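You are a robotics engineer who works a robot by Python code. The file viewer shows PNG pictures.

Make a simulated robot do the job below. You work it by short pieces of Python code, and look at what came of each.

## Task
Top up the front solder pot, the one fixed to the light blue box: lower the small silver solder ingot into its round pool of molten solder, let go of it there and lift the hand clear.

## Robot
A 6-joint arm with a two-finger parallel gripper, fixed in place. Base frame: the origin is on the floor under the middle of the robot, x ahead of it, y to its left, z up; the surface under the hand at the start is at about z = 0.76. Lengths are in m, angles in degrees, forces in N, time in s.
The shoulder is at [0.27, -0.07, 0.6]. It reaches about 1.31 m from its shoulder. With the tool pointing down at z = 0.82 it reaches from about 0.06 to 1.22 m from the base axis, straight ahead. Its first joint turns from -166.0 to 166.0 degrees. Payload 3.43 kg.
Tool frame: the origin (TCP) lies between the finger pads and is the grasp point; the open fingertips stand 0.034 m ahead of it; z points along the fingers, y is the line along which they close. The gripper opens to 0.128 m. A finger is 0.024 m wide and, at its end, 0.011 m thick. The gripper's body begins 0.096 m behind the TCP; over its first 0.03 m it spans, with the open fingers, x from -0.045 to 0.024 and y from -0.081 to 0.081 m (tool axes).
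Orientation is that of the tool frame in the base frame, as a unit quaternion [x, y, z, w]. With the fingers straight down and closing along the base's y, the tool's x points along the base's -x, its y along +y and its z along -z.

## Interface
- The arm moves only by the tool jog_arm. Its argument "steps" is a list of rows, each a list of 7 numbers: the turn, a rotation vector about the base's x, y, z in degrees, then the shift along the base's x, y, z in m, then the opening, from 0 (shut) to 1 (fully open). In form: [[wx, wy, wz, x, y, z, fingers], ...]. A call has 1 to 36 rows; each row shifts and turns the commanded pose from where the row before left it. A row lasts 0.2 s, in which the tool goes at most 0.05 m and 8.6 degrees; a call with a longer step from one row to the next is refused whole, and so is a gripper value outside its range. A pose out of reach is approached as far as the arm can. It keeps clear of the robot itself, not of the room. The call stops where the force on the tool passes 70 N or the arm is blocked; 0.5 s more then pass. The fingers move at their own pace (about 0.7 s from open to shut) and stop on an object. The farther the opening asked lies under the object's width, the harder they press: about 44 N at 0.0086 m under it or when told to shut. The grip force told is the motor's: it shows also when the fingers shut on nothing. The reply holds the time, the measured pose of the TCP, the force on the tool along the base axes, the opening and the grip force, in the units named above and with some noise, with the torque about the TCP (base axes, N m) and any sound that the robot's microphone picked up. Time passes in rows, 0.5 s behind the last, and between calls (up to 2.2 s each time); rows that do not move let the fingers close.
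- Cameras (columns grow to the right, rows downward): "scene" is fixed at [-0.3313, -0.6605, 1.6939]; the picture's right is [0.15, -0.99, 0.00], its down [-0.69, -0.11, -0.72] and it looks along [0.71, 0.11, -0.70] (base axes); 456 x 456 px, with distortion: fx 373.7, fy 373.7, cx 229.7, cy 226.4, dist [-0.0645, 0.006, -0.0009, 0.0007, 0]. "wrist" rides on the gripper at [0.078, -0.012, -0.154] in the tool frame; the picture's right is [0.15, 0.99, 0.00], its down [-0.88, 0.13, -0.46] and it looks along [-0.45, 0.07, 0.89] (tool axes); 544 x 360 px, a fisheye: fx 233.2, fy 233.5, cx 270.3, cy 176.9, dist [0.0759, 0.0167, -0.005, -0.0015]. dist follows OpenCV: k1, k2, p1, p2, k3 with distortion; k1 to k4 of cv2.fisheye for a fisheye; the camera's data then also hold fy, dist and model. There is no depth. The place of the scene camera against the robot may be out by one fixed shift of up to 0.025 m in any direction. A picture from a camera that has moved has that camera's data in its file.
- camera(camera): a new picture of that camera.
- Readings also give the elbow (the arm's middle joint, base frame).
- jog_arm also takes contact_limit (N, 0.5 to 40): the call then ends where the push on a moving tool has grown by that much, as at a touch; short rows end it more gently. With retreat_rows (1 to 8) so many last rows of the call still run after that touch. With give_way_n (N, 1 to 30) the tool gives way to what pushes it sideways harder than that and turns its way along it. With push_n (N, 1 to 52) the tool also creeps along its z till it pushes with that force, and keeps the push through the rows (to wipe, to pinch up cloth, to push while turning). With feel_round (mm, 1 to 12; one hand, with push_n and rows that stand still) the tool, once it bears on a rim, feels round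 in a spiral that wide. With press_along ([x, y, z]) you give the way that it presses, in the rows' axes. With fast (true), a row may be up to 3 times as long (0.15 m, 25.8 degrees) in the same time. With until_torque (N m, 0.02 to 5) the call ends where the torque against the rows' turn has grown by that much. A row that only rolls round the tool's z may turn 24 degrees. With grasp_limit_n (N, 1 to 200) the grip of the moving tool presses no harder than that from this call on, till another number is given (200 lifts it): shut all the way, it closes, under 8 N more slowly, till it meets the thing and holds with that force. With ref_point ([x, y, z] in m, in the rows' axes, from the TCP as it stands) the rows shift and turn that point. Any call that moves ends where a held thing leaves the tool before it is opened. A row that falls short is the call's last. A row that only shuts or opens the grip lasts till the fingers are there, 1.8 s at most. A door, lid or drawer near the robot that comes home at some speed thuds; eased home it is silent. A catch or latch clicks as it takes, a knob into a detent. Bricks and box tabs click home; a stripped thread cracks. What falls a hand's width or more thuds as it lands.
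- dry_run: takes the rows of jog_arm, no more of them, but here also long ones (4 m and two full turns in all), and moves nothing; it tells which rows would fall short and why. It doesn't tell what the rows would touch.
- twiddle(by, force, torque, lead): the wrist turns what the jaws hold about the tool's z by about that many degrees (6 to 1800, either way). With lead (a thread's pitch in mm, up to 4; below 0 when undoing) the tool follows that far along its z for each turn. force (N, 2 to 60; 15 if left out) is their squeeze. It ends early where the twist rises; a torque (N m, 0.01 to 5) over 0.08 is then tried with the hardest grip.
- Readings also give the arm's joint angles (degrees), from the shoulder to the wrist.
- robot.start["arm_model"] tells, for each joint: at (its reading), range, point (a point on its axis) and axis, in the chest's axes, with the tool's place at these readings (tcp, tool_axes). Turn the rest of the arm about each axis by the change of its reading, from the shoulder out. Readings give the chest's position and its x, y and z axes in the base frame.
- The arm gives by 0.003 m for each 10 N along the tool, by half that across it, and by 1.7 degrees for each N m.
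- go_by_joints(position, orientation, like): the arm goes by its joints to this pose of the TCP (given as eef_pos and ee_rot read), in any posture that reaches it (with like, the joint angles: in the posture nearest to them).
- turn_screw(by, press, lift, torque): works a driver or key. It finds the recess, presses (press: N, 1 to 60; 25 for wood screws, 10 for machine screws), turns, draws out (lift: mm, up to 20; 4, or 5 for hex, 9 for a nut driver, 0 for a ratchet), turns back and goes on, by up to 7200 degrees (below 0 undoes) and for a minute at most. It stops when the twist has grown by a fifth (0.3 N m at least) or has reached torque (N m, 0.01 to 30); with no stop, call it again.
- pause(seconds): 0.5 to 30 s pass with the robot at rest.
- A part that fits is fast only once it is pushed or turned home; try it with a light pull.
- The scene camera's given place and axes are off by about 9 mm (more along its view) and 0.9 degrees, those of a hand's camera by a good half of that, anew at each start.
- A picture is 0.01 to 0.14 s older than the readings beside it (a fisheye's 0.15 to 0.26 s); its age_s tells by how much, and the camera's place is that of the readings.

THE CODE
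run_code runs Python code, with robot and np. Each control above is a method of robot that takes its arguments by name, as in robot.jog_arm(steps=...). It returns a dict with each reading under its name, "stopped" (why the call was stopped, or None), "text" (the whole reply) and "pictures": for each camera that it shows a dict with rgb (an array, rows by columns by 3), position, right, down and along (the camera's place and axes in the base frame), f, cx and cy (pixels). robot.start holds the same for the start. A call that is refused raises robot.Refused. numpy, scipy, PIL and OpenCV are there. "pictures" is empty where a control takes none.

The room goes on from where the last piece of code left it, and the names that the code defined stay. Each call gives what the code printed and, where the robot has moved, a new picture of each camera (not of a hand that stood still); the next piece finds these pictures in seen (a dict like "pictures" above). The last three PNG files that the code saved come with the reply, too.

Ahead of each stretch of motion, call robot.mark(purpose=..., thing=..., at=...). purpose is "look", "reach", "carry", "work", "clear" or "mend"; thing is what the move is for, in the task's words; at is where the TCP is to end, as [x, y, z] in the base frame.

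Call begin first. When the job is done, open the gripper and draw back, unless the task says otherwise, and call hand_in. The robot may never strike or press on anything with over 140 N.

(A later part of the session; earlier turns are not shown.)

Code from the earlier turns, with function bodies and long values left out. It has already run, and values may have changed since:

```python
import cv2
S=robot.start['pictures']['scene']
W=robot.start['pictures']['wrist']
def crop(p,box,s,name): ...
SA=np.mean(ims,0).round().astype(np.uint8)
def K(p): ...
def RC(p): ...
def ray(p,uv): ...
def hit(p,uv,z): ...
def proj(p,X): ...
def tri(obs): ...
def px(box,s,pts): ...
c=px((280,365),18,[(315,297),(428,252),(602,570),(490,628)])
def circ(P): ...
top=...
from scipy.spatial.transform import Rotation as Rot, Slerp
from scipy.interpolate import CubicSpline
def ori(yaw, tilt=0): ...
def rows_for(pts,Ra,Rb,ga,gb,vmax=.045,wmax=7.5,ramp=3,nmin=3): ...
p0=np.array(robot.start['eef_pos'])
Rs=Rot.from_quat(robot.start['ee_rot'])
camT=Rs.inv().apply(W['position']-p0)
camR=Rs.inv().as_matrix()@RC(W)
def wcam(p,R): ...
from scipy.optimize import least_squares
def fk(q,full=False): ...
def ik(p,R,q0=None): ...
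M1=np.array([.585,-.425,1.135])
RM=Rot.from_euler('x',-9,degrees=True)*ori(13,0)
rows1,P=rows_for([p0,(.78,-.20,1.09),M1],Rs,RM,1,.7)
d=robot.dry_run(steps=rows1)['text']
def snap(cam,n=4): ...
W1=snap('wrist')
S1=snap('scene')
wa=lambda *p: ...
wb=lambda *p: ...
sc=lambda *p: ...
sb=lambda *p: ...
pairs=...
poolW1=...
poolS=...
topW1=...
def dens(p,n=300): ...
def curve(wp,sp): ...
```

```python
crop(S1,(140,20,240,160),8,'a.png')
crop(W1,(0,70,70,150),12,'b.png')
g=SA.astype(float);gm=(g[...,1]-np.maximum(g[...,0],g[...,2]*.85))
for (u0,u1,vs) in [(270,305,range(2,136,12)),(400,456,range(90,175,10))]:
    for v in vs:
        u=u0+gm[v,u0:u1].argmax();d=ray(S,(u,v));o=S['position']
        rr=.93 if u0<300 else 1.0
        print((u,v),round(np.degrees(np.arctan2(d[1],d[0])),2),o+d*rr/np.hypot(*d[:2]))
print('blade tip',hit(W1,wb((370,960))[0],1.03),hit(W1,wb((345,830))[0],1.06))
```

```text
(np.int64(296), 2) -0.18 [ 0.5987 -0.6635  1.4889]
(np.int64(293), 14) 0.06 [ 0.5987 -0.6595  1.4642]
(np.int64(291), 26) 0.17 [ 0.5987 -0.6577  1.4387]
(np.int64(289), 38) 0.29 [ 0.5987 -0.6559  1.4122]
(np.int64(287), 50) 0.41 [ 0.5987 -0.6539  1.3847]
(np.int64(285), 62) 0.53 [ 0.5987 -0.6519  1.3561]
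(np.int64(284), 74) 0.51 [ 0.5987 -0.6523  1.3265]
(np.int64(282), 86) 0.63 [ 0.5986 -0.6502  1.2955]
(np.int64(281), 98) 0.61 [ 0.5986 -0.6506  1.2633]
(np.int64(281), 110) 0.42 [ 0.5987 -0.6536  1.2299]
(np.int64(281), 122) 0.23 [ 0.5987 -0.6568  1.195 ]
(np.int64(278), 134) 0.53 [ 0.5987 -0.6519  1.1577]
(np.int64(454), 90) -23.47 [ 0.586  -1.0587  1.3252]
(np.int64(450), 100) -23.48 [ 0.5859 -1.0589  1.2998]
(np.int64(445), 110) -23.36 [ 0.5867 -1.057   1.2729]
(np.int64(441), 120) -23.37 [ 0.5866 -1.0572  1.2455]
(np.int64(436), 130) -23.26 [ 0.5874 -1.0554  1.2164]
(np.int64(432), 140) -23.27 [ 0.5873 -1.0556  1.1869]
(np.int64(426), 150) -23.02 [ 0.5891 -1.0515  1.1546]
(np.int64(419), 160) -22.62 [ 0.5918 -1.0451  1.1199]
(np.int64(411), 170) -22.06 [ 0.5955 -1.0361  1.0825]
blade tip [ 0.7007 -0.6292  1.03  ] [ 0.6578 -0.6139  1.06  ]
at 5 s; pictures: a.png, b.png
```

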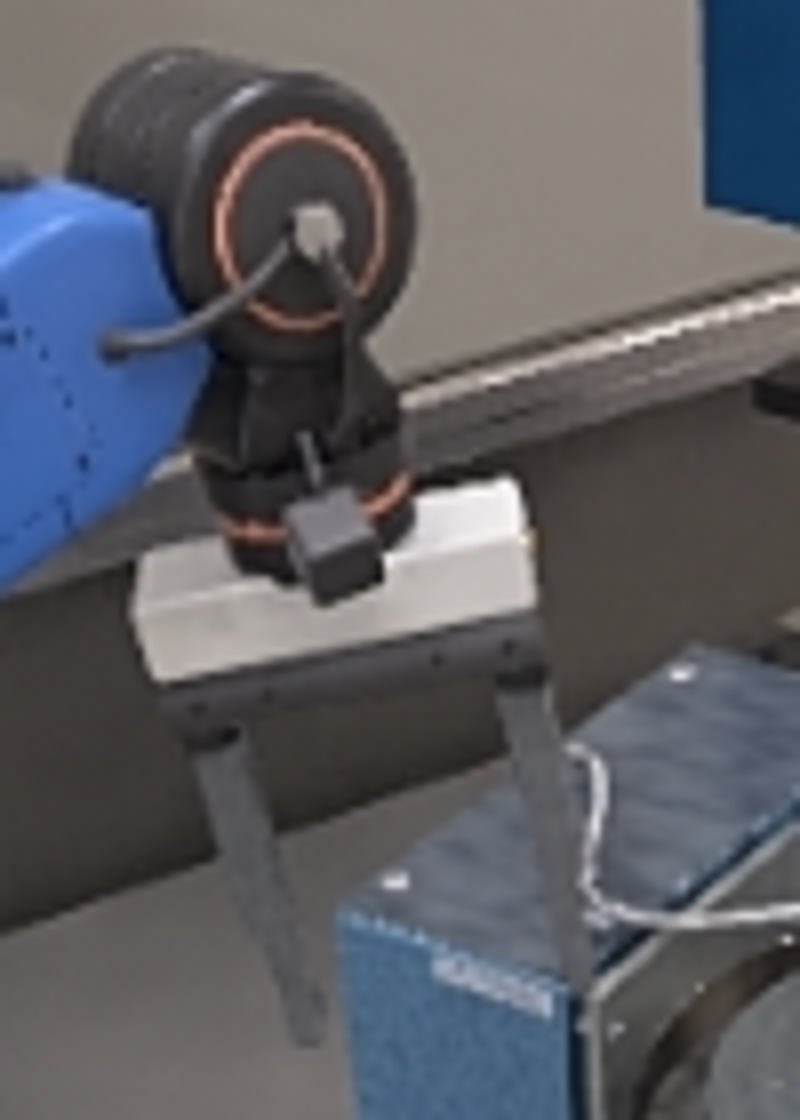

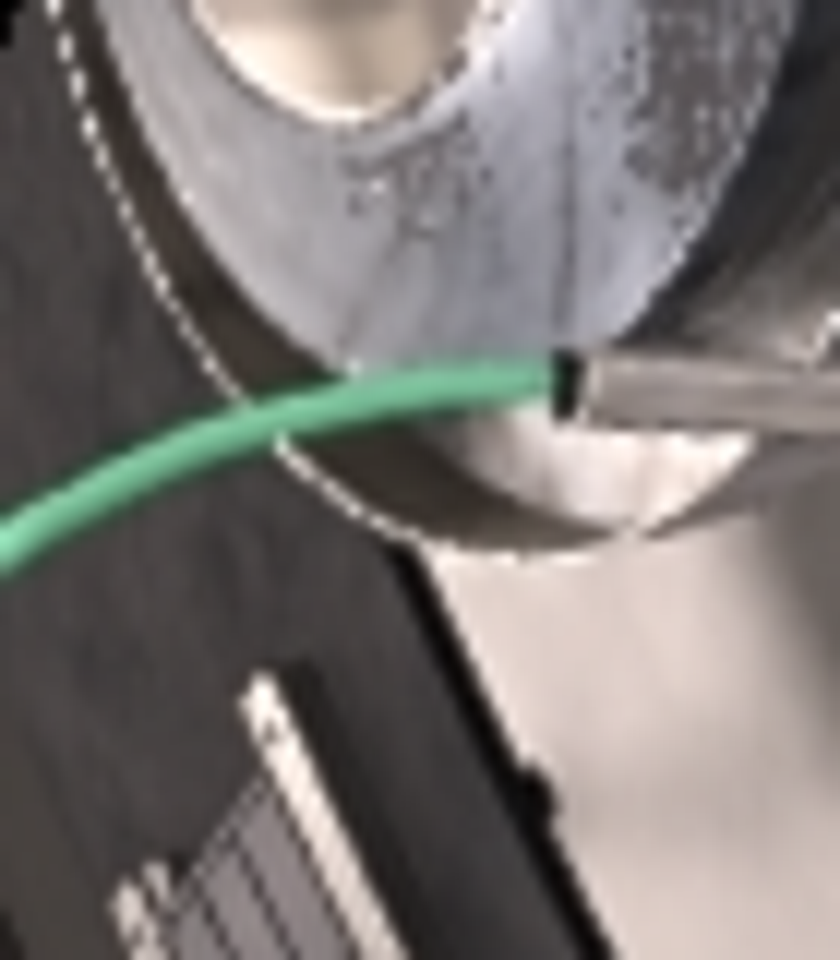

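```python
def pose(r): return np.array(r['eef_pos']),Rot.from_quat(r['ee_rot'])
G0=np.array([.076,-.781,.875]);RG=ori(30.4,0)
rows2,P=rows_for([M1,(.30,-.61,1.05),G0],RM,RG,.7,.4)
d=robot.dry_run(steps=rows2)['text'];print(d,len(rows2))
if 'would fall short: row' not in d:
    robot.mark(purpose='reach',thing='small silver solder ingot',at=[.076,-.781,.797])
    r=robot.jog_arm(steps=rows2);print(r['text'])
    W2=snap('wrist');S2=snap('scene')
    crop(W2,(0,0,544,360),2.5,'a.png');crop(W2,(220,70,340,190),9,'b.png');crop(S2,(250,250,380,420),7,'c.png')
```

```text
every row is in reach 18
t: 8.5
eef_pos: [0.074, -0.7773, 0.8791]
ee_rot: [-0.261, 0.965, 0.0, 0.001]
wrist_force: [-0.7, 0.2, -0.2]
wrist_torque: [0.01, -0.01, 0.0]
width: 0.0526
finger_force: 0.1
joint angles: [105.7, 20.5, 0.0, 73.3, 0.2, 86.2, -135.9]
elbow: [0.2059, -0.304, 1.1223]
joints allow a turn about the tool's z of: [300.0, -30.0]
chest position: [0.2714, -0.0016, 0.5986]
chest axes: [[1.0, 0.0, -0.0009], [0.0, 1.0, 0.0028], [0.0009, -0.0028, 1.0]]
at 9 s; pictures: scene, wrist, a.png, b.png, c.png
```

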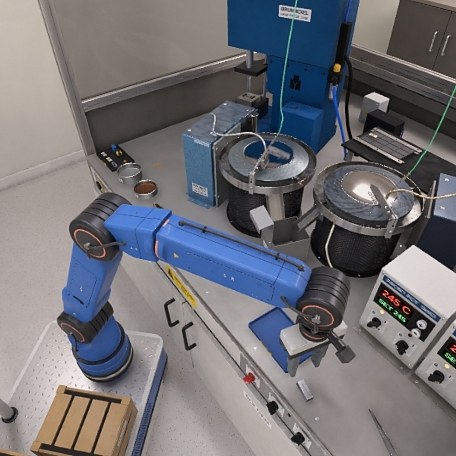

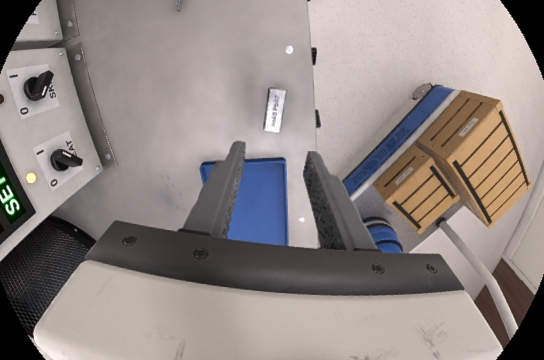

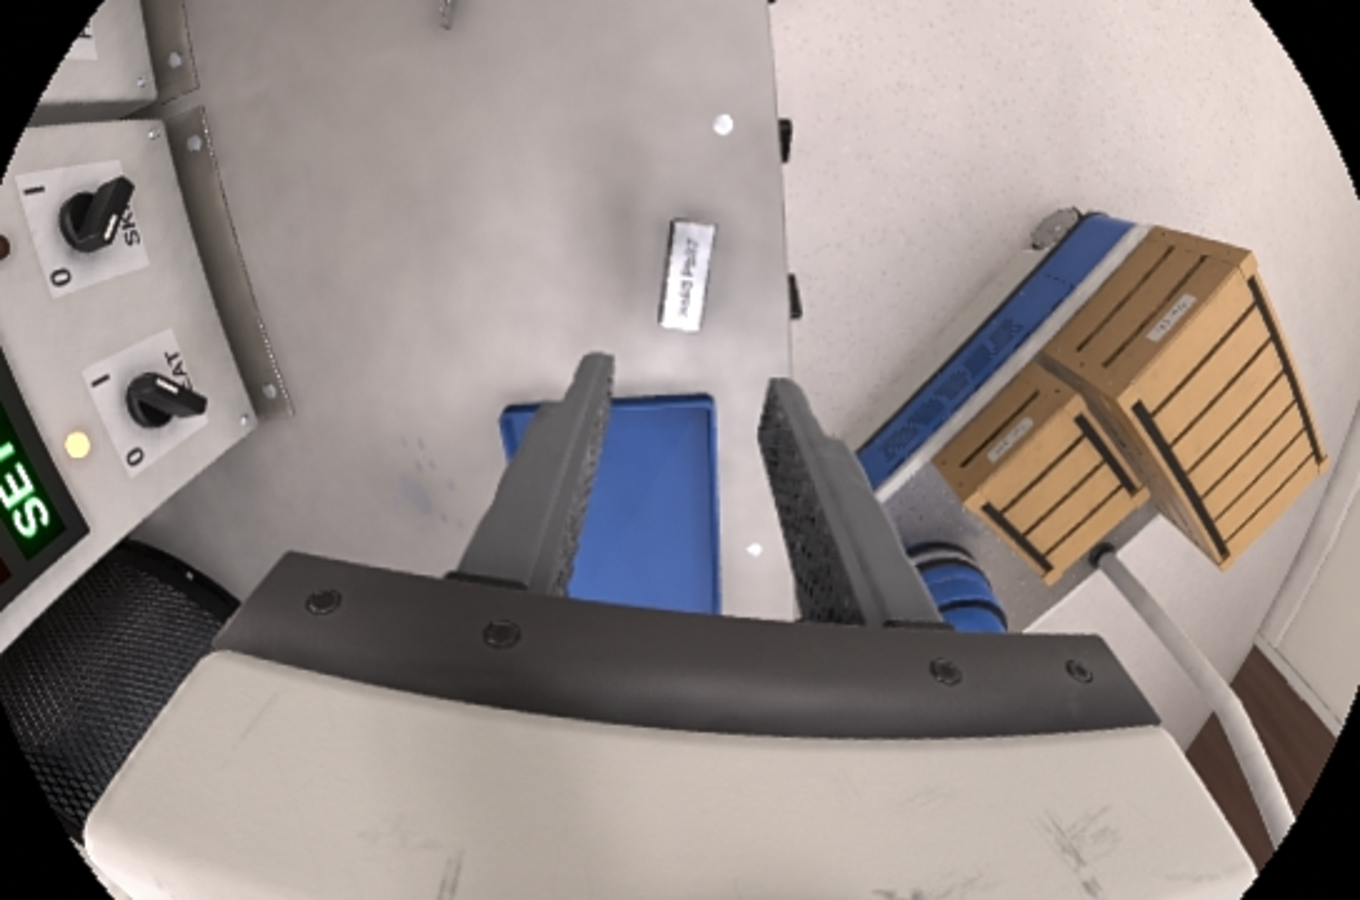

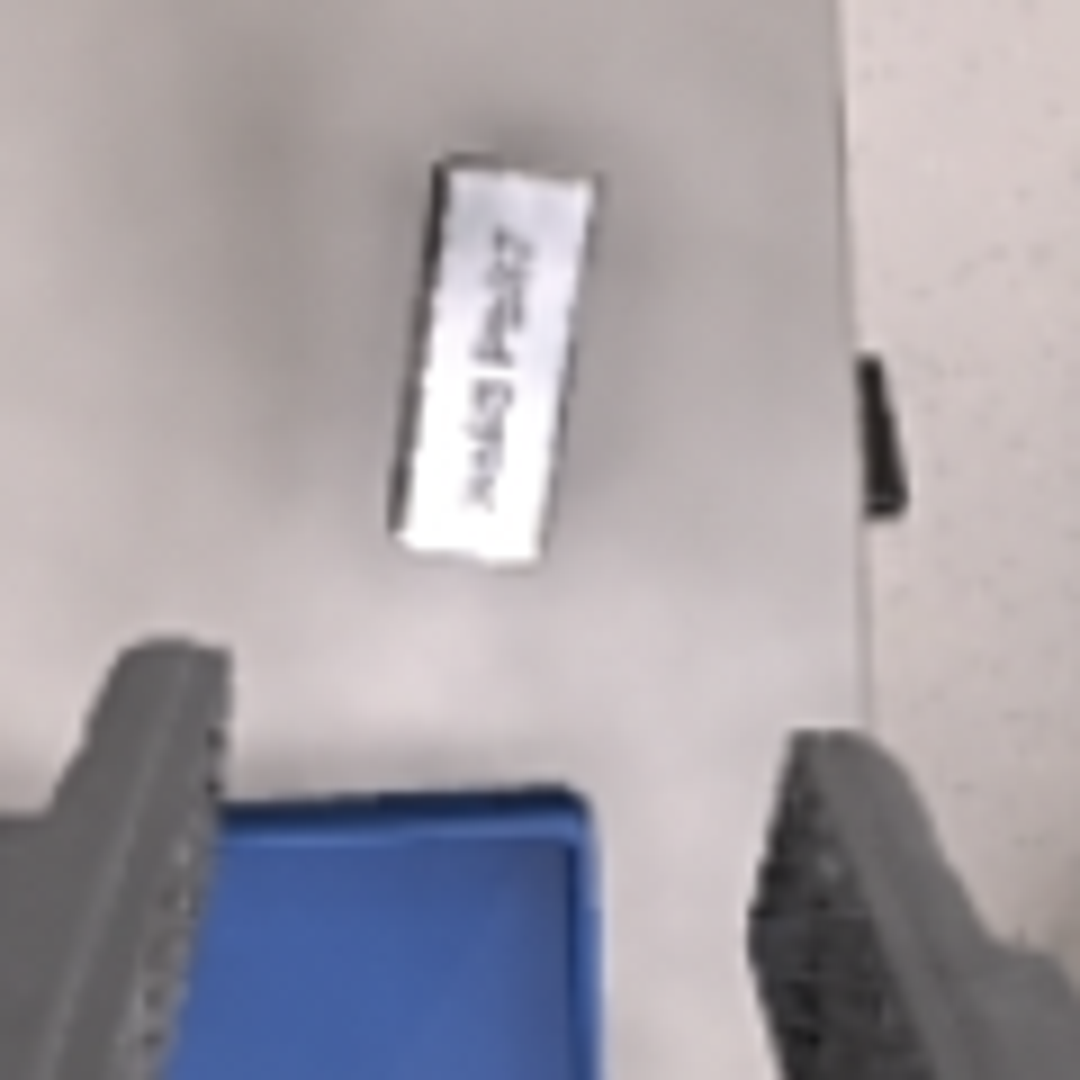

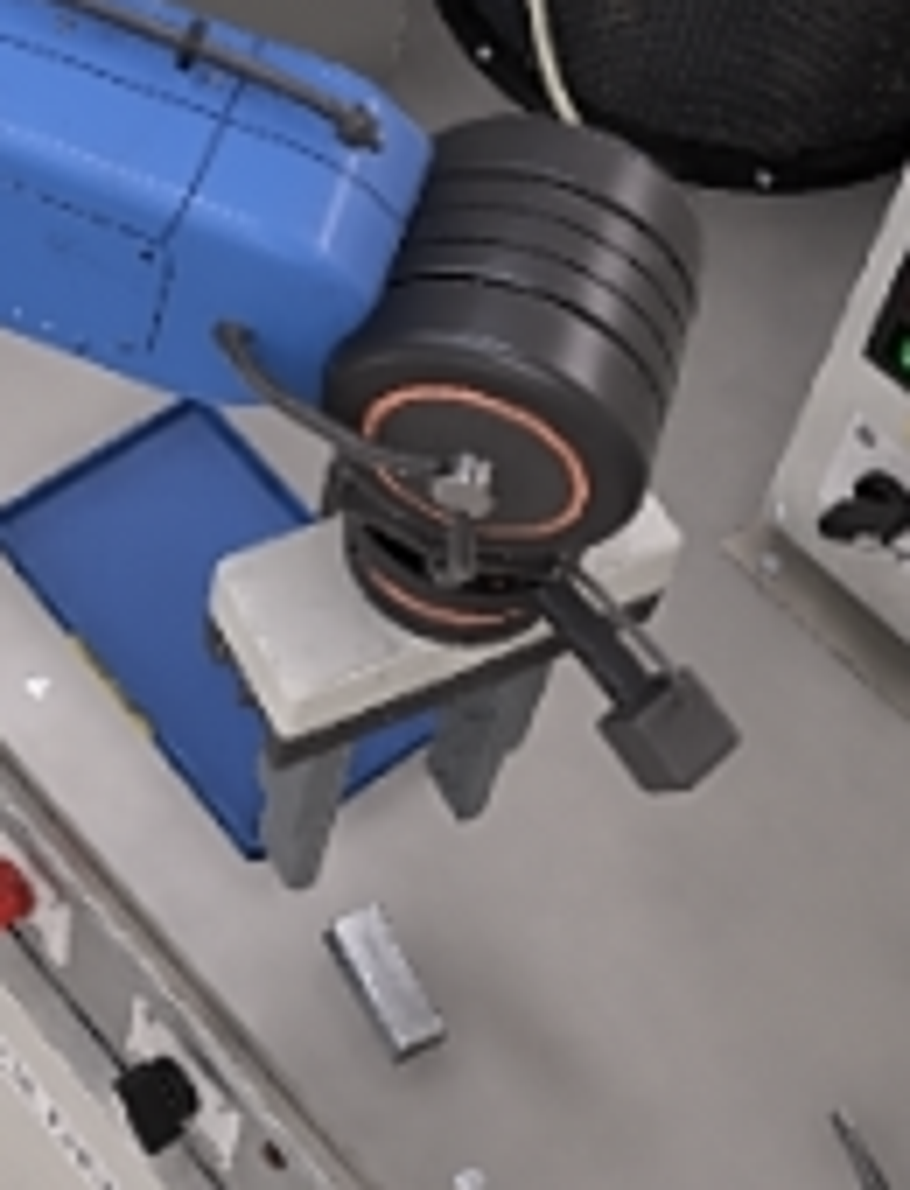

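```python
r2=r;p2,R2=pose(r2)
w2=lambda *p:px((220,70),9,p)
iw=w2((538,565),(398,545),(452,168),(596,180))
for a,b in zip(iw,c): print(tri([(W2,a),(S,b)]))
for z in (.768,.772,.776):
    Q=np.array([hit(W2,u,z) for u in iw]);ax=Q[0]+Q[1]-Q[2]-Q[3];print(Q.mean(0),np.linalg.norm(Q-np.roll(Q,1,0),axis=1),np.degrees(np.arctan2(ax[1],ax[0])))
def blob(img,u,v,h=3,sign=1):
    u=int(round(u));v=int(round(v));g=img[v-h:v+h+1,u-h:u+h+1].astype(float).mean(2)*sign;g=g-np.median(g);g=np.clip(g-.3*g.max(),0,None)
    yy,xx=np.mgrid[-h:h+1,-h:h+1];return (u+(g*xx).sum()/g.sum(),v+(g*yy).sum()/g.sum())
d1=(blob(W2['rgb'],289,49,7),blob(SA,317,418));d2=(blob(W2['rgb'],301,219,5),blob(SA,255,348))
for a,b in (d1,d2): print(a,b,tri([(W2,a),(S,b)]),hit(W2,a,.76),hit(S,b,.76))
# fingertips in the tool frame, as the wrist camera sees them
WT=wcam([0,0,0],Rot.identity())
for u in w2((232,652),(790,732),(750,920))+px((0,0),2.5,[(506,341),(875,394)]): print(hit(WT,u,.034))
print(proj(S,[p2+R2.apply([0,s*.031,.034]) for s in (1,-1)]),px((250,250),7,[(297,885),(468,818)]))
print(proj(S,[W2['position']]),px((250,250),7,[(668,735)]))
print(proj(S,[W1['position']]),px((140,20),8,[(335,545)]))
crop(W2,(215,130,345,260),9,'a.png');crop(SA,(95,80,160,145),14,'b.png');crop(W1,(200,0,400,260),5,'c.png')
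```

```text
(array([ 0.068 , -0.7698,  0.7869]), [array([-0.3,  7.8]), array([1.8, 3.3])])
(array([ 0.0763, -0.7849,  0.7881]), [array([-0.1,  7.8]), array([1.8, 3.2])])
(array([ 0.0331, -0.8079,  0.802 ]), [array([2.3, 7.1]), array([2.5, 2.1])])
(array([ 0.0251, -0.7943,  0.7965]), [array([1.9, 7.3]), array([2.5, 2.4])])
[ 0.0482 -0.7918  0.768 ] [0.0502 0.0184 0.0489 0.0177] 30.78543515440705
[ 0.0476 -0.7923  0.772 ] [0.0494 0.0182 0.0482 0.0175] 30.785435154407146
[ 0.047  -0.7929  0.776 ] [0.0487 0.0179 0.0475 0.0172] 30.78543515440718
(np.float64(289.2002798523189), np.float64(49.52932548847716)) (np.float64(316.4368913128165), np.float64(418.0835605765485)) (array([-0.0098, -0.8173,  0.7897]), [array([2.6, 5. ]), array([2.2, 1.3])]) [-0.0146 -0.8217  0.76  ] [ 0.0029 -0.8173  0.76  ]
(np.float64(301.48750223706975), np.float64(219.30179562130883)) (np.float64(254.78341483292584), np.float64(347.55664221678893)) (array([ 0.1597, -0.6525,  0.7516]), [array([-2.6,  4.5]), array([-0.2,  3. ])]) [ 0.1467 -0.6603  0.76  ] [ 0.1643 -0.6521  0.76  ]
[ 0.014  -0.0223  0.034 ]
[0.0139 0.0316 0.034 ]
[-0.0064  0.0318  0.034 ]
[ 0.0145 -0.0601  0.034 ]
[0.0143 0.0709 0.034 ]
[[293.6912 376.8779]
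 [316.8403 367.3721]] [(291.92857142857144, 375.92857142857144), (316.3571428571429, 366.3571428571429)]
[[346.8071 364.1976]] [(344.92857142857144, 354.5)]
[[187.6927  96.0343]] [(181.375, 87.625)]
at 9 s; pictures: a.png, b.png, c.png
```

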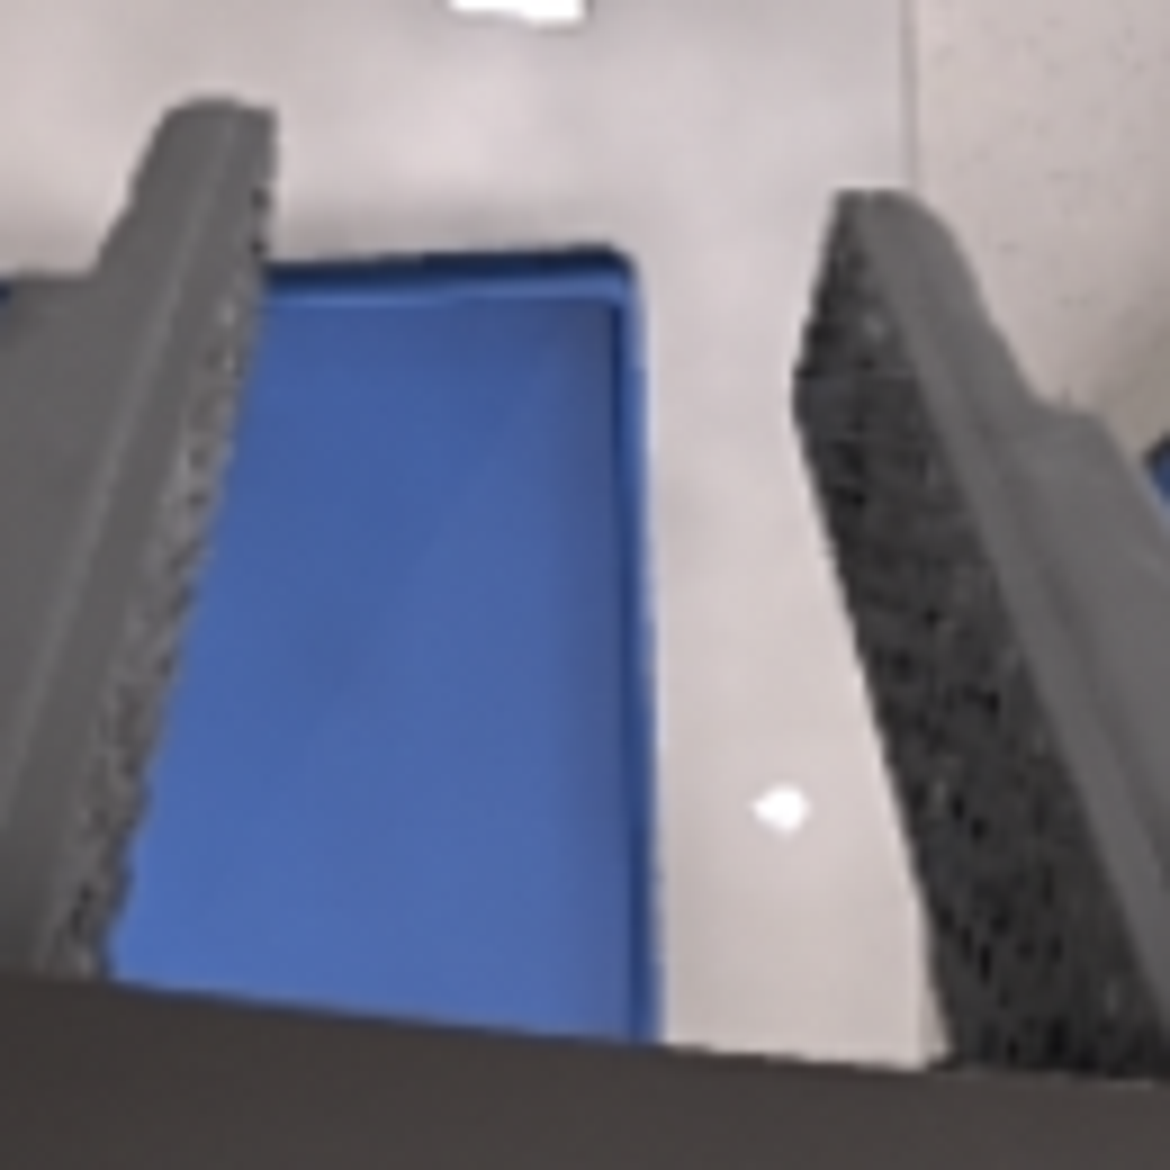

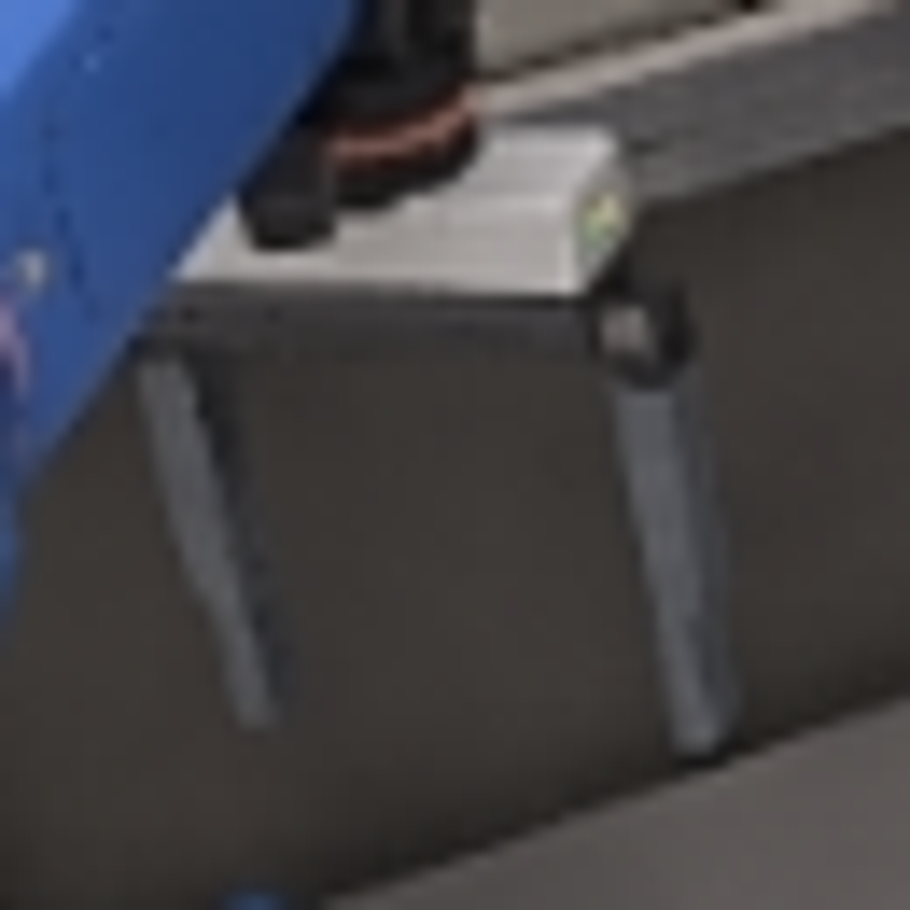

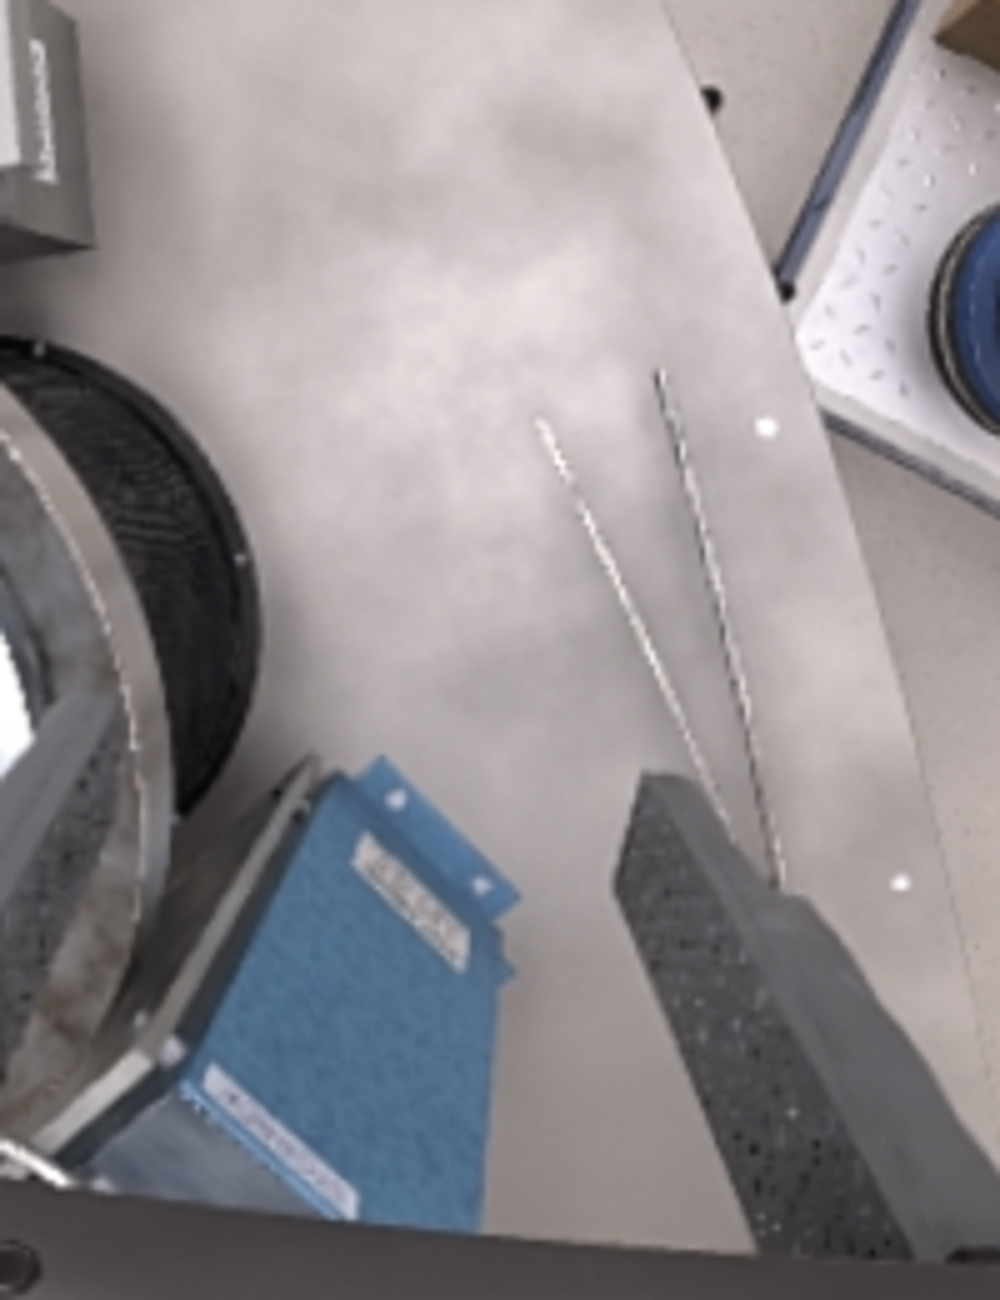

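```python
def toolpose(Wp):
    R=Rot.from_matrix(RC(Wp)@np.linalg.inv(camR));return Wp['position']-R.apply(camT),R
def adj(p,x):
    M=RC(p);M2=M@Rot.from_rotvec(x[3:]).as_matrix()
    return dict(p,position=p['position']+M@x[:3],right=M2[:,0],down=M2[:,1],along=M2[:,2])
w0=lambda *p:px((0,0),2.5,p);w1c=lambda *p:px((200,0),5,p);w2a=lambda *p:px((215,130),9,p)
tipsW=[(1,-.0263,w2a((275,112))[0]),(1,.0263,w2a((835,192))[0]),(-1,.0263,w2a((795,380))[0]),(1,.04475,w1c((643,773))[0]),(-1,.04475,w1c((612,882))[0]),(1,-.04475,wa((1118,592))[0]),(1,-.0639,w0((506,341))[0]),(1,.0639,w0((875,394))[0]),(-1,-.0639,w0((505,400))[0]),(-1,.0639,w0((855,450))[0])]
scr=w0((323,601),(502,634),(945,671),(1077,671))
tipsS=[(W,.0639+.004,px((95,80),14,[(258,730)])[0]),(W,-.0639-.004,px((95,80),14,[(700,757)])[0]),(W1,.04475+.004,px((140,20),8,[(305,1045)])[0]),(W2,.0263+.004,px((250,250),7,[(297,888)])[0]),(W2,-.0263-.004,px((250,250),7,[(468,820)])[0])]
def sblob(Wp,u,v,h=4):
    a=blob(Wp['rgb'],u,v,h);b=proj(S,hit(Wp,a,.76))[0];g=SA.astype(float).mean(2);g=g-cv2.medianBlur(g.astype(np.uint8),5)
    u0,v0=np.round(b).astype(int);sub=g[v0-4:v0+5,u0-4:u0+5];j,i=np.unravel_index(sub.argmax(),sub.shape);bb=blob(SA,u0-4+i,v0-4+j,2);print(b,bb,sub.max());return [(Wp,a),(S,bb)]
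LM=[('d1',[(W2,d1[0]),(S,d1[1])],.001),('d2',[(W2,d2[0]),(S,d2[1])],.001),('stain',[(W,(186,78)),(S,(159.5,165))],0),
('d4',sblob(W1,353,85),.001),
('tw1',[(W1,w1c((538,420))[0]),(S,sb((165,1052))[0])],None),('tw2',[(W1,w1c((659,370))[0]),(S,sb((68,1108))[0])],None),
('foot1',[(W1,w1c((383,757))[0]),(S,sb((232,835))[0])],.001),('foot2',[(W1,w1c((521,896))[0]),(S,sb((87,773))[0])],.001)]
for k in ('probe top','nut','post top','post screw','orange','plate'): LM.append((k,[(W1,pairs[k][0][0]),(S,pairs[k][1][0])],None))
for i in range(4): LM.append((f'ing{i}',[(W2,iw[i]),(S,c[i])],None))
LM.append(('lamp',[(W2,w0((77,444))[0]),(S,w0((955,780))[0])],None))
LM.append(('tray1',[(W2,w0((711,397))[0]),(S,w0((717,929))[0])],None))
LM.append(('tray2',[(W2,w0((502,409))[0]),(S,w0((793,876))[0])],None))
LM.append(('fscrew',[(W2,w0((268,391))[0]),(S,px((250,250),7,[(768,565)])[0])],.004))
LM.append(('btray',[(W,w0((678,233))[0]),(S,w0((337,402))[0])],None))
def BA():
    X0=np.array([tri(o)[0] for _,o,_ in LM])
    def f(x):
        xs,xw,a,zt=x[:6],x[6:12],x[12],x[13];X=x[14:].reshape(-1,3);res=[xs[:3]/.012,xs[3:]/np.radians(.6),xw[:3]/.0035,xw[3:]/np.radians(.35),[(a-.0105)/.002,(zt-.76)/.004]]
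        Sa=adj(S,xs);WTa=adj(WT,xw)
        for s,y,u in tipsW: res.append((proj(WTa,[s*a,y,.034])[0]-u)/.8)
        for Wp,y,u in tipsS:
            p,R=toolpose(Wp);res.append((proj(Sa,p+R.apply([a,y,.034]))[0]-u)/.7)
        for (n,o,h),Xi in zip(LM,X):
            for p,u in o: res.append((proj(Sa if p is S else adj(p,xw),Xi)[0]-u)/(.6 if p is S else .8))
            if h is not None: res.append([(Xi[2]-zt-h)/.001])
        return np.concatenate(res)
    s=least_squares(f,np.r_[np.zeros(12),.0105,.76,X0.ravel()],loss='soft_l1',x_scale=.01)
    x=s.x;sd=np.sqrt(np.diag(np.linalg.inv(s.jac.T@s.jac)))
    print('scene',x[:3],np.degrees(x[3:6]),'wrist',x[6:9],np.degrees(x[9:12]),'a,zt',x[12:14],sd[13],'rms',np.sqrt((s.fun**2).mean()))
    for (n,o,h),Xi in zip(LM,x[14:].reshape(-1,3)): print(n,Xi,[np.round(proj(adj(p,x[:6] if p is S else x[6:12]),Xi)[0]-u,1) for p,u in o])
    print(s.fun[14:44].round(1))
    return x
x=BA();xs,xw=x[:6],x[6:12]
for z in (1.02,1.025,1.03,1.035):
    print(z,circ(np.array([hit(adj(W1,xw),u,z) for u in poolW1])),circ(np.array([hit(adj(S,xs),u,z) for u in poolS])))
```

```text
[169.5834 249.1154] (np.float64(168.624), np.float64(247.4566153846154)) 21.333333333333343
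scene [ 0.0131  0.0095 -0.0064] [ 0.0699 -0.134   0.6712] wrist [-0.0049  0.0011  0.0042] [-0.2536 -0.0933 -0.121 ] a,zt [0.0109 0.7561] 0.002235074131249686 rms 0.5560788799348216
d1 [-0.0079 -0.8238  0.7572] [array([-0.2, -0.2]), array([-0.3, -0. ])]
d2 [ 0.1541 -0.661   0.757 ] [array([-0.1,  0.5]), array([0.1, 0.4])]
stain [ 0.9492 -0.1649  0.7563] [array([0. , 0.1]), array([0.1, 0.4])]
d4 [ 0.4844 -0.3329  0.7569] [array([ 0.4, -0.3]), array([ 0.2, -0.6])]
tw1 [ 0.5246 -0.4264  0.7637] [array([-0.2, -0. ]), array([-0.2,  0. ])]
tw2 [ 0.4835 -0.3873  0.7615] [array([-0.1, -0. ]), array([-0.1,  0. ])]
foot1 [ 0.6971 -0.4286  0.7571] [array([ 0.5, -0.1]), array([ 0.4, -0.3])]
foot2 [ 0.7357 -0.3384  0.7571] [array([0.2, 0. ]), array([ 0.2, -0. ])]
probe top [ 0.6072 -0.6615  1.1387] [array([-0.,  0.]), array([-0. ,  0.1])]
nut [ 0.6095 -0.6259  1.0532] [array([ 0.2, -0.1]), array([ 0.2, -0.2])]
post top [ 0.5504 -0.6021  1.044 ] [array([-0.,  0.]), array([-0.,  0.])]
post screw [ 0.5426 -0.5998  0.9951] [array([-0.2,  0. ]), array([-0.2,  0.1])]
orange [ 0.5875 -0.7528  0.9882] [array([ 0.1, -0. ]), array([ 0.1, -0.1])]
plate [ 0.7033 -0.4549  1.0357] [array([-0.5,  0.1]), array([-1.3,  0.4])]
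ing0 [ 0.0697 -0.7746  0.7736] [array([-0. ,  0.1]), array([0.1, 0.2])]
ing1 [ 0.0788 -0.79    0.773 ] [array([-0. ,  0.1]), array([0. , 0.1])]
ing2 [ 0.0379 -0.814   0.7718] [array([-0., -0.]), array([-0., -0.])]
ing3 [ 0.0283 -0.7995  0.7708] [array([0. , 0.1]), array([0.1, 0.1])]
lamp [ 0.2367 -0.9742  0.8734] [array([-0.1, -0.2]), array([-0.2, -0.1])]
tray1 [ 0.0933 -0.7477  0.7675] [array([-0.1,  0.5]), array([0.1, 0.8])]
tray2 [ 0.1677 -0.8259  0.7601] [array([-0.2,  0.3]), array([-0.1,  0.5])]
fscrew [ 0.2454 -0.945   0.7601] [array([-0. , -0.2]), array([-0.1, -0.1])]
btray [ 0.9543 -0.0482  0.7689] [array([-0.2,  0.1]), array([-0.4,  0.1])]
[ 1.  -0.4  0.2 -0.5 -0.8  1.7 -0.1 -0.5  0.2 -0.1  1.3  1.1  0.1  0.1
 -1.3 -0.1 -0.2 -0.1  0.3 -1.1  0.8 -0.5 -0.8 -0.6  1.6 -0.1  1.9 -1.
 -0.6 -0.7]
1.02 (array([ 0.7065, -0.6328]), np.float64(0.08139331947531407), np.float64(0.001808864698640611)) (array([ 0.7007, -0.6393]), np.float64(0.08256977206227294), np.float64(0.0026892860371716676))
1.025 (array([ 0.7029, -0.6291]), np.float64(0.07989067597754963), np.float64(0.0017754703267758298)) (array([ 0.6929, -0.6396]), np.float64(0.08195499797876114), np.float64(0.0026692629304379684))
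1.03 (array([ 0.6994, -0.6253]), np.float64(0.07838803247977778), np.float64(0.0017420759549188064)) (array([ 0.6852, -0.6398]), np.float64(0.0813402238952544), np.float64(0.002649239823709154))
1.035 (array([ 0.6958, -0.6216]), np.float64(0.07688538898201758), np.float64(0.001708681583050084)) (array([ 0.6774, -0.6401]), np.float64(0.08072544981174457), np.float64(0.002629216716977925))
at 9 s; pictures: none, as the robot has not moved
```

```python
G1=np.array([.0657,-.7873,.803])
rows,P=rows_for([p2,G1],R2,ori(30.8),.4,.32,vmax=.025,ramp=2)
robot.mark(purpose='reach',thing='small silver solder ingot',at=[.0657,-.7873,.795])
r=robot.jog_arm(steps=rows);print(r['text'])
W3=snap('wrist');r3=r
crop(W3,(0,0,544,360),2.5,'a.png');crop(W3,(220,80,340,200),9,'b.png')
```

```text
t: 10.0
eef_pos: [0.0659, -0.7891, 0.8015]
ee_rot: [-0.264, 0.964, 0.002, 0.001]
wrist_force: [0.3, -0.7, 0.2]
wrist_torque: [-0.01, -0.02, 0.01]
width: 0.0418
finger_force: 0.0
joint angles: [106.0, 22.3, 0.0, 79.6, 0.0, 78.2, -136.6]
elbow: [0.1979, -0.3196, 1.1128]
joints allow a turn about the tool's z of: [310.0, -30.0]
chest position: [0.2714, -0.0016, 0.5986]
chest axes: [[1.0, 0.0, -0.0008], [0.0, 1.0, 0.0029], [0.0008, -0.0029, 1.0]]
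at 10 s; pictures: scene, wrist, a.png, b.png
```

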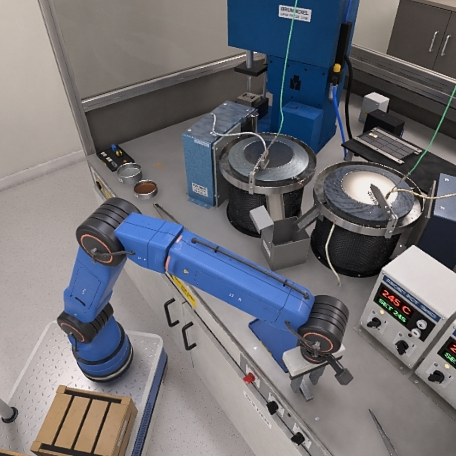

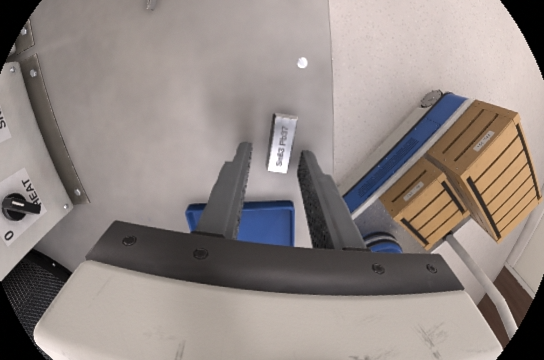

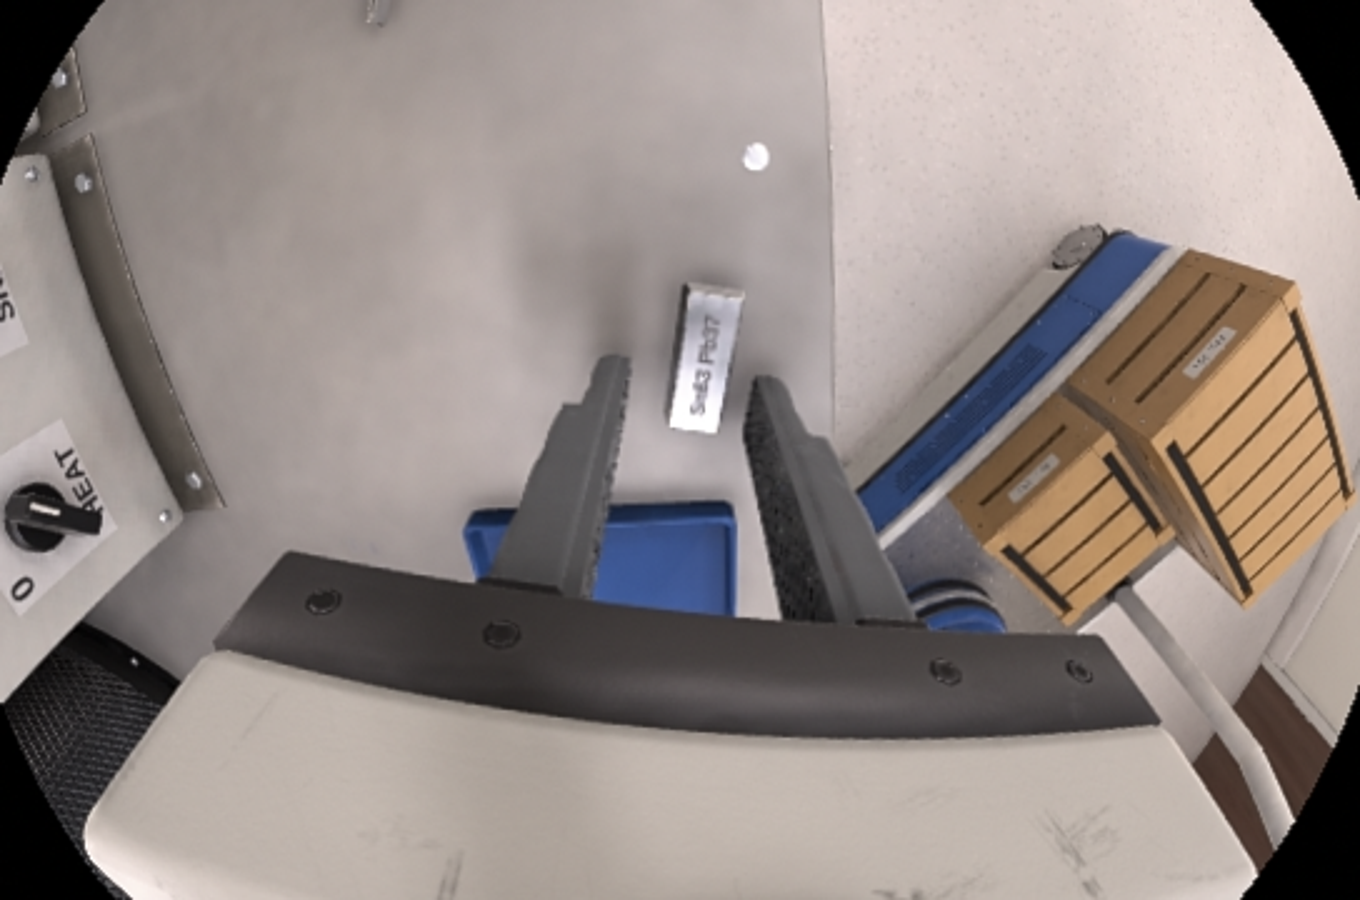

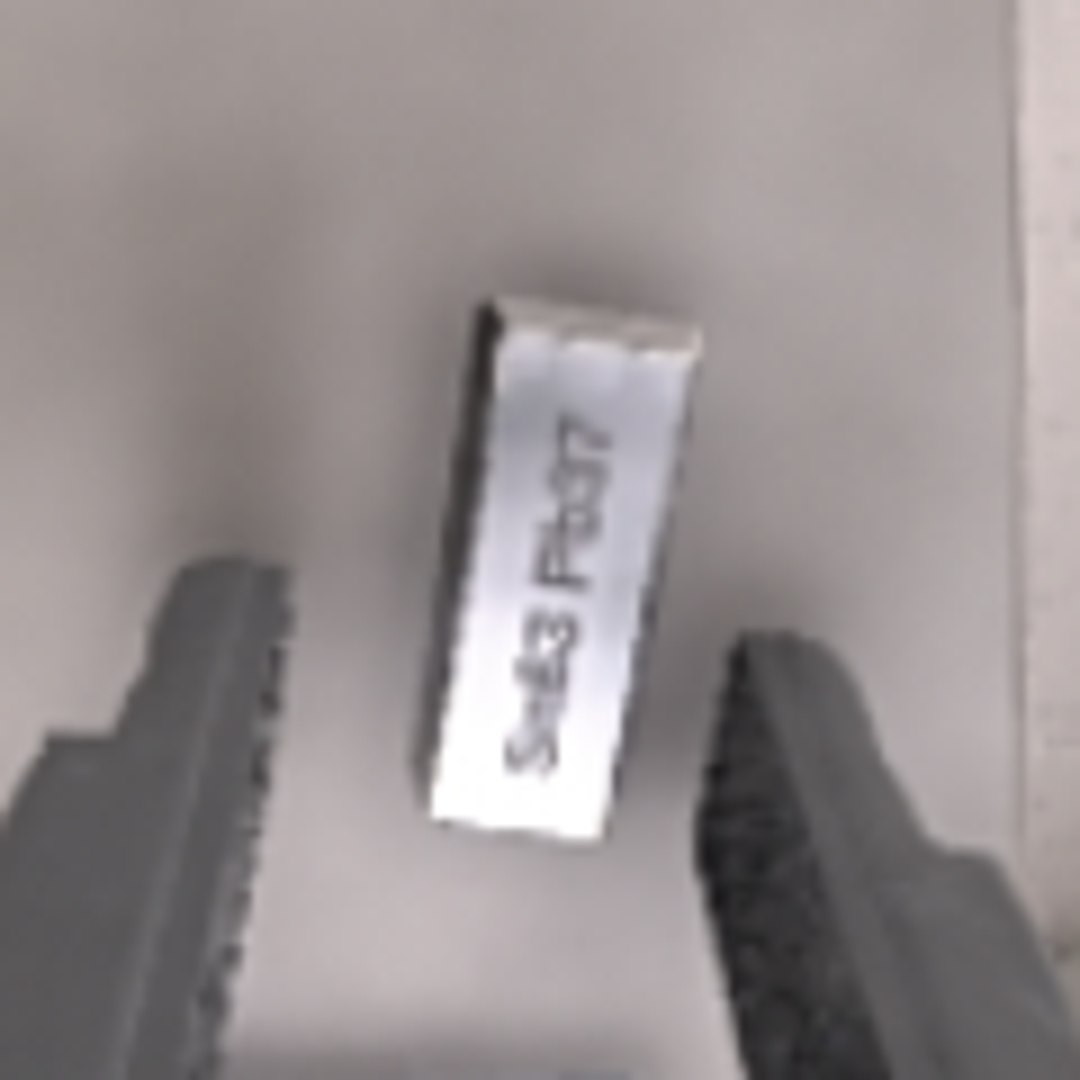

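```python
iw3=px((220,80),9,[(602,841),(428,818),(502,332),(694,355)])
D={n:o for n,o,h in LM}
for i in range(4): D[f'ing{i}'].append((W3,iw3[i]))
D['d1'].append((W3,blob(W3['rgb'],302,62,9)))
D['fscrew'].append((W3,w0((194,480))[0]))
D['tray1'].append((W3,w0((729,504))[0]));D['tray2'].append((W3,w0((469,514))[0]))
LM.append(('fscrew2',[(W2,w0((194,144))[0]),(W3,w0((83,183))[0]),(S,w0((1003,921))[0])],.004))
LM.append(('pscrew',[(W2,w0((245,420))[0]),(W3,w0((165,517))[0])],None))
LM.append(('pscrew2',[(W2,w0((154,134))[0]),(W3,w0((31,174))[0])],None))
x=BA();xs,xw=x[:6],x[6:12]
p3,R3=toolpose(W3);print(p3)
XL={n:X for (n,o,h),X in zip(LM,x[14:].reshape(-1,3))}
I=np.array([XL[f'ing{i}'] for i in range(4)]);print(R3.inv().apply(I-p3),I.mean(0))
for u in px((220,80),9,[(484,293),(705,320)]): print(R3.inv().apply(hit(adj(W3,xw),u,x[13])-p3))
```

```text
scene [ 0.0167  0.0088 -0.0044] [ 0.0172 -0.3526  0.8865] wrist [-0.0059 -0.0009  0.004 ] [-0.8109  0.1605  0.0192] a,zt [0.0109 0.7539] 0.0020832014459898525 rms 0.6682465917014082
d1 [-0.0074 -0.8219  0.7551] [array([0.4, 0.6]), array([-0.4,  0.1]), array([-0.5, -0.5])]
d2 [ 0.1559 -0.6587  0.755 ] [array([-0.2,  0. ]), array([-0.1,  0.1])]
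stain [ 0.9504 -0.1643  0.7543] [array([0.2, 0.1]), array([0.4, 0.6])]
d4 [ 0.4867 -0.3302  0.7547] [array([ 0.2, -0.3]), array([ 0.1, -0.6])]
tw1 [ 0.5271 -0.4239  0.7608] [array([-0.3, -0. ]), array([-0.3,  0. ])]
tw2 [ 0.4858 -0.3847  0.759 ] [array([-0.2, -0. ]), array([-0.2,  0. ])]
foot1 [ 0.7004 -0.426   0.7548] [array([ 0.4, -0.3]), array([ 0.3, -0.5])]
foot2 [ 0.7395 -0.3353  0.7548] [array([ 0.1, -0.2]), array([ 0. , -0.3])]
probe top [ 0.6071 -0.6618  1.1371] [array([-0.,  0.]), array([-0. ,  0.1])]
nut [ 0.6101 -0.6258  1.0515] [array([ 0.2, -0.1]), array([ 0.2, -0.2])]
post top [ 0.5511 -0.6018  1.0423] [array([-0.1,  0. ]), array([-0.1,  0.1])]
post screw [ 0.5436 -0.5993  0.9932] [array([-0.2,  0. ]), array([-0.2,  0.2])]
orange [ 0.5887 -0.7523  0.9853] [array([ 0.1, -0. ]), array([ 0.1, -0.1])]
plate [ 0.7062 -0.4547  1.0332] [array([-0.5,  0.1]), array([-1.2,  0.4])]
ing0 [ 0.0705 -0.7732  0.7711] [array([0.2, 0.2]), array([0.1, 0.3]), array([-0.2,  0.1])]
ing1 [ 0.0788 -0.7884  0.7724] [array([0.8, 0.1]), array([0.1, 0.2]), array([-0.5,  0. ])]
ing2 [ 0.0381 -0.8126  0.7718] [array([0.6, 0.4]), array([ 0.2, -0.1]), array([-0.3, -0.3])]
ing3 [ 0.0291 -0.7981  0.7703] [array([0.3, 0.8]), array([ 0.2, -0.1]), array([-0.1, -0.5])]
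lamp [ 0.2339 -0.9724  0.8743] [array([0.1, 0.2]), array([0.2, 0.2])]
tray1 [ 0.0945 -0.7457  0.7622] [array([ 0. , -0.2]), array([-0.2,  1.2]), array([-0.3,  0.6])]
tray2 [ 0.17   -0.8242  0.7558] [array([0.6, 0.3]), array([-0.2,  0.4]), array([-1. , -0.1])]
fscrew [ 0.246  -0.943   0.7579] [array([1.2, 0.1]), array([-0.2, -0.2]), array([-1. , -0.2])]
btray [ 0.9552 -0.0474  0.7693] [array([-0.1,  0. ]), array([-0.2,  0. ])]
fscrew2 [ 0.1464 -1.0409  0.7576] [array([0.6, 0.1]), array([-1. , -0.4]), array([-0.4, -0.3])]
pscrew [ 0.2621 -0.9447  0.7727] [array([0.5, 0.4]), array([-0.4, -0.3])]
pscrew2 [ 0.1498 -1.0585  0.7699] [array([0.1, 0.4]), array([-0.1, -0.3])]
[ 1.2 -0.3  0.3 -0.5 -0.7  1.6 -0.  -0.6  0.2 -0.3  1.4  1.3  0.1  0.4
 -1.3 -0.3 -0.2  0.2  0.2 -1.4  1.1 -0.1 -0.6 -0.4  1.3 -0.1  2.7 -0.8
  0.3 -0.6]
[ 0.067  -0.7887  0.8008]
[[-0.0109  0.0114  0.0297]
 [-0.0103 -0.0059  0.0284]
 [ 0.037  -0.006   0.0289]
 [ 0.0374  0.0112  0.0306]] [ 0.0541 -0.7931  0.7714]
[ 0.0362 -0.007   0.0468]
[0.0369 0.0142 0.0469]
at 10 s; pictures: none, as the robot has not moved
```

```python
dv=R3.apply([.001,.0027,.006])
r=robot.jog_arm(steps=[[0,0,0,*(dv*.6).tolist(),.30],[0,0,0,*(dv*.4).tolist(),.26],[0,0,0,0,0,0,0]]);print(r['text'])
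W4=snap('wrist');r4=r
crop(W4,(220,80,340,200),9,'b.png')
```

```text
t: 11.1
eef_pos: [0.0634, -0.7861, 0.795]
ee_rot: [-0.265, 0.964, -0.001, 0.0]
wrist_force: [-0.1, -0.3, -1.5]
wrist_torque: [-0.01, 0.02, 0.0]
width: 0.0201
finger_force: 43.6
joint angles: [106.3, 22.1, 0.0, 80.7, 0.2, 77.0, -137.0]
elbow: [0.1982, -0.3172, 1.115]
joints allow a turn about the tool's z of: [310.0, -30.0]
chest position: [0.2714, -0.0016, 0.5986]
chest axes: [[1.0, 0.0, -0.0008], [0.0, 1.0, 0.0029], [0.0008, -0.0029, 1.0]]
at 11 s; pictures: scene, wrist, b.png
```

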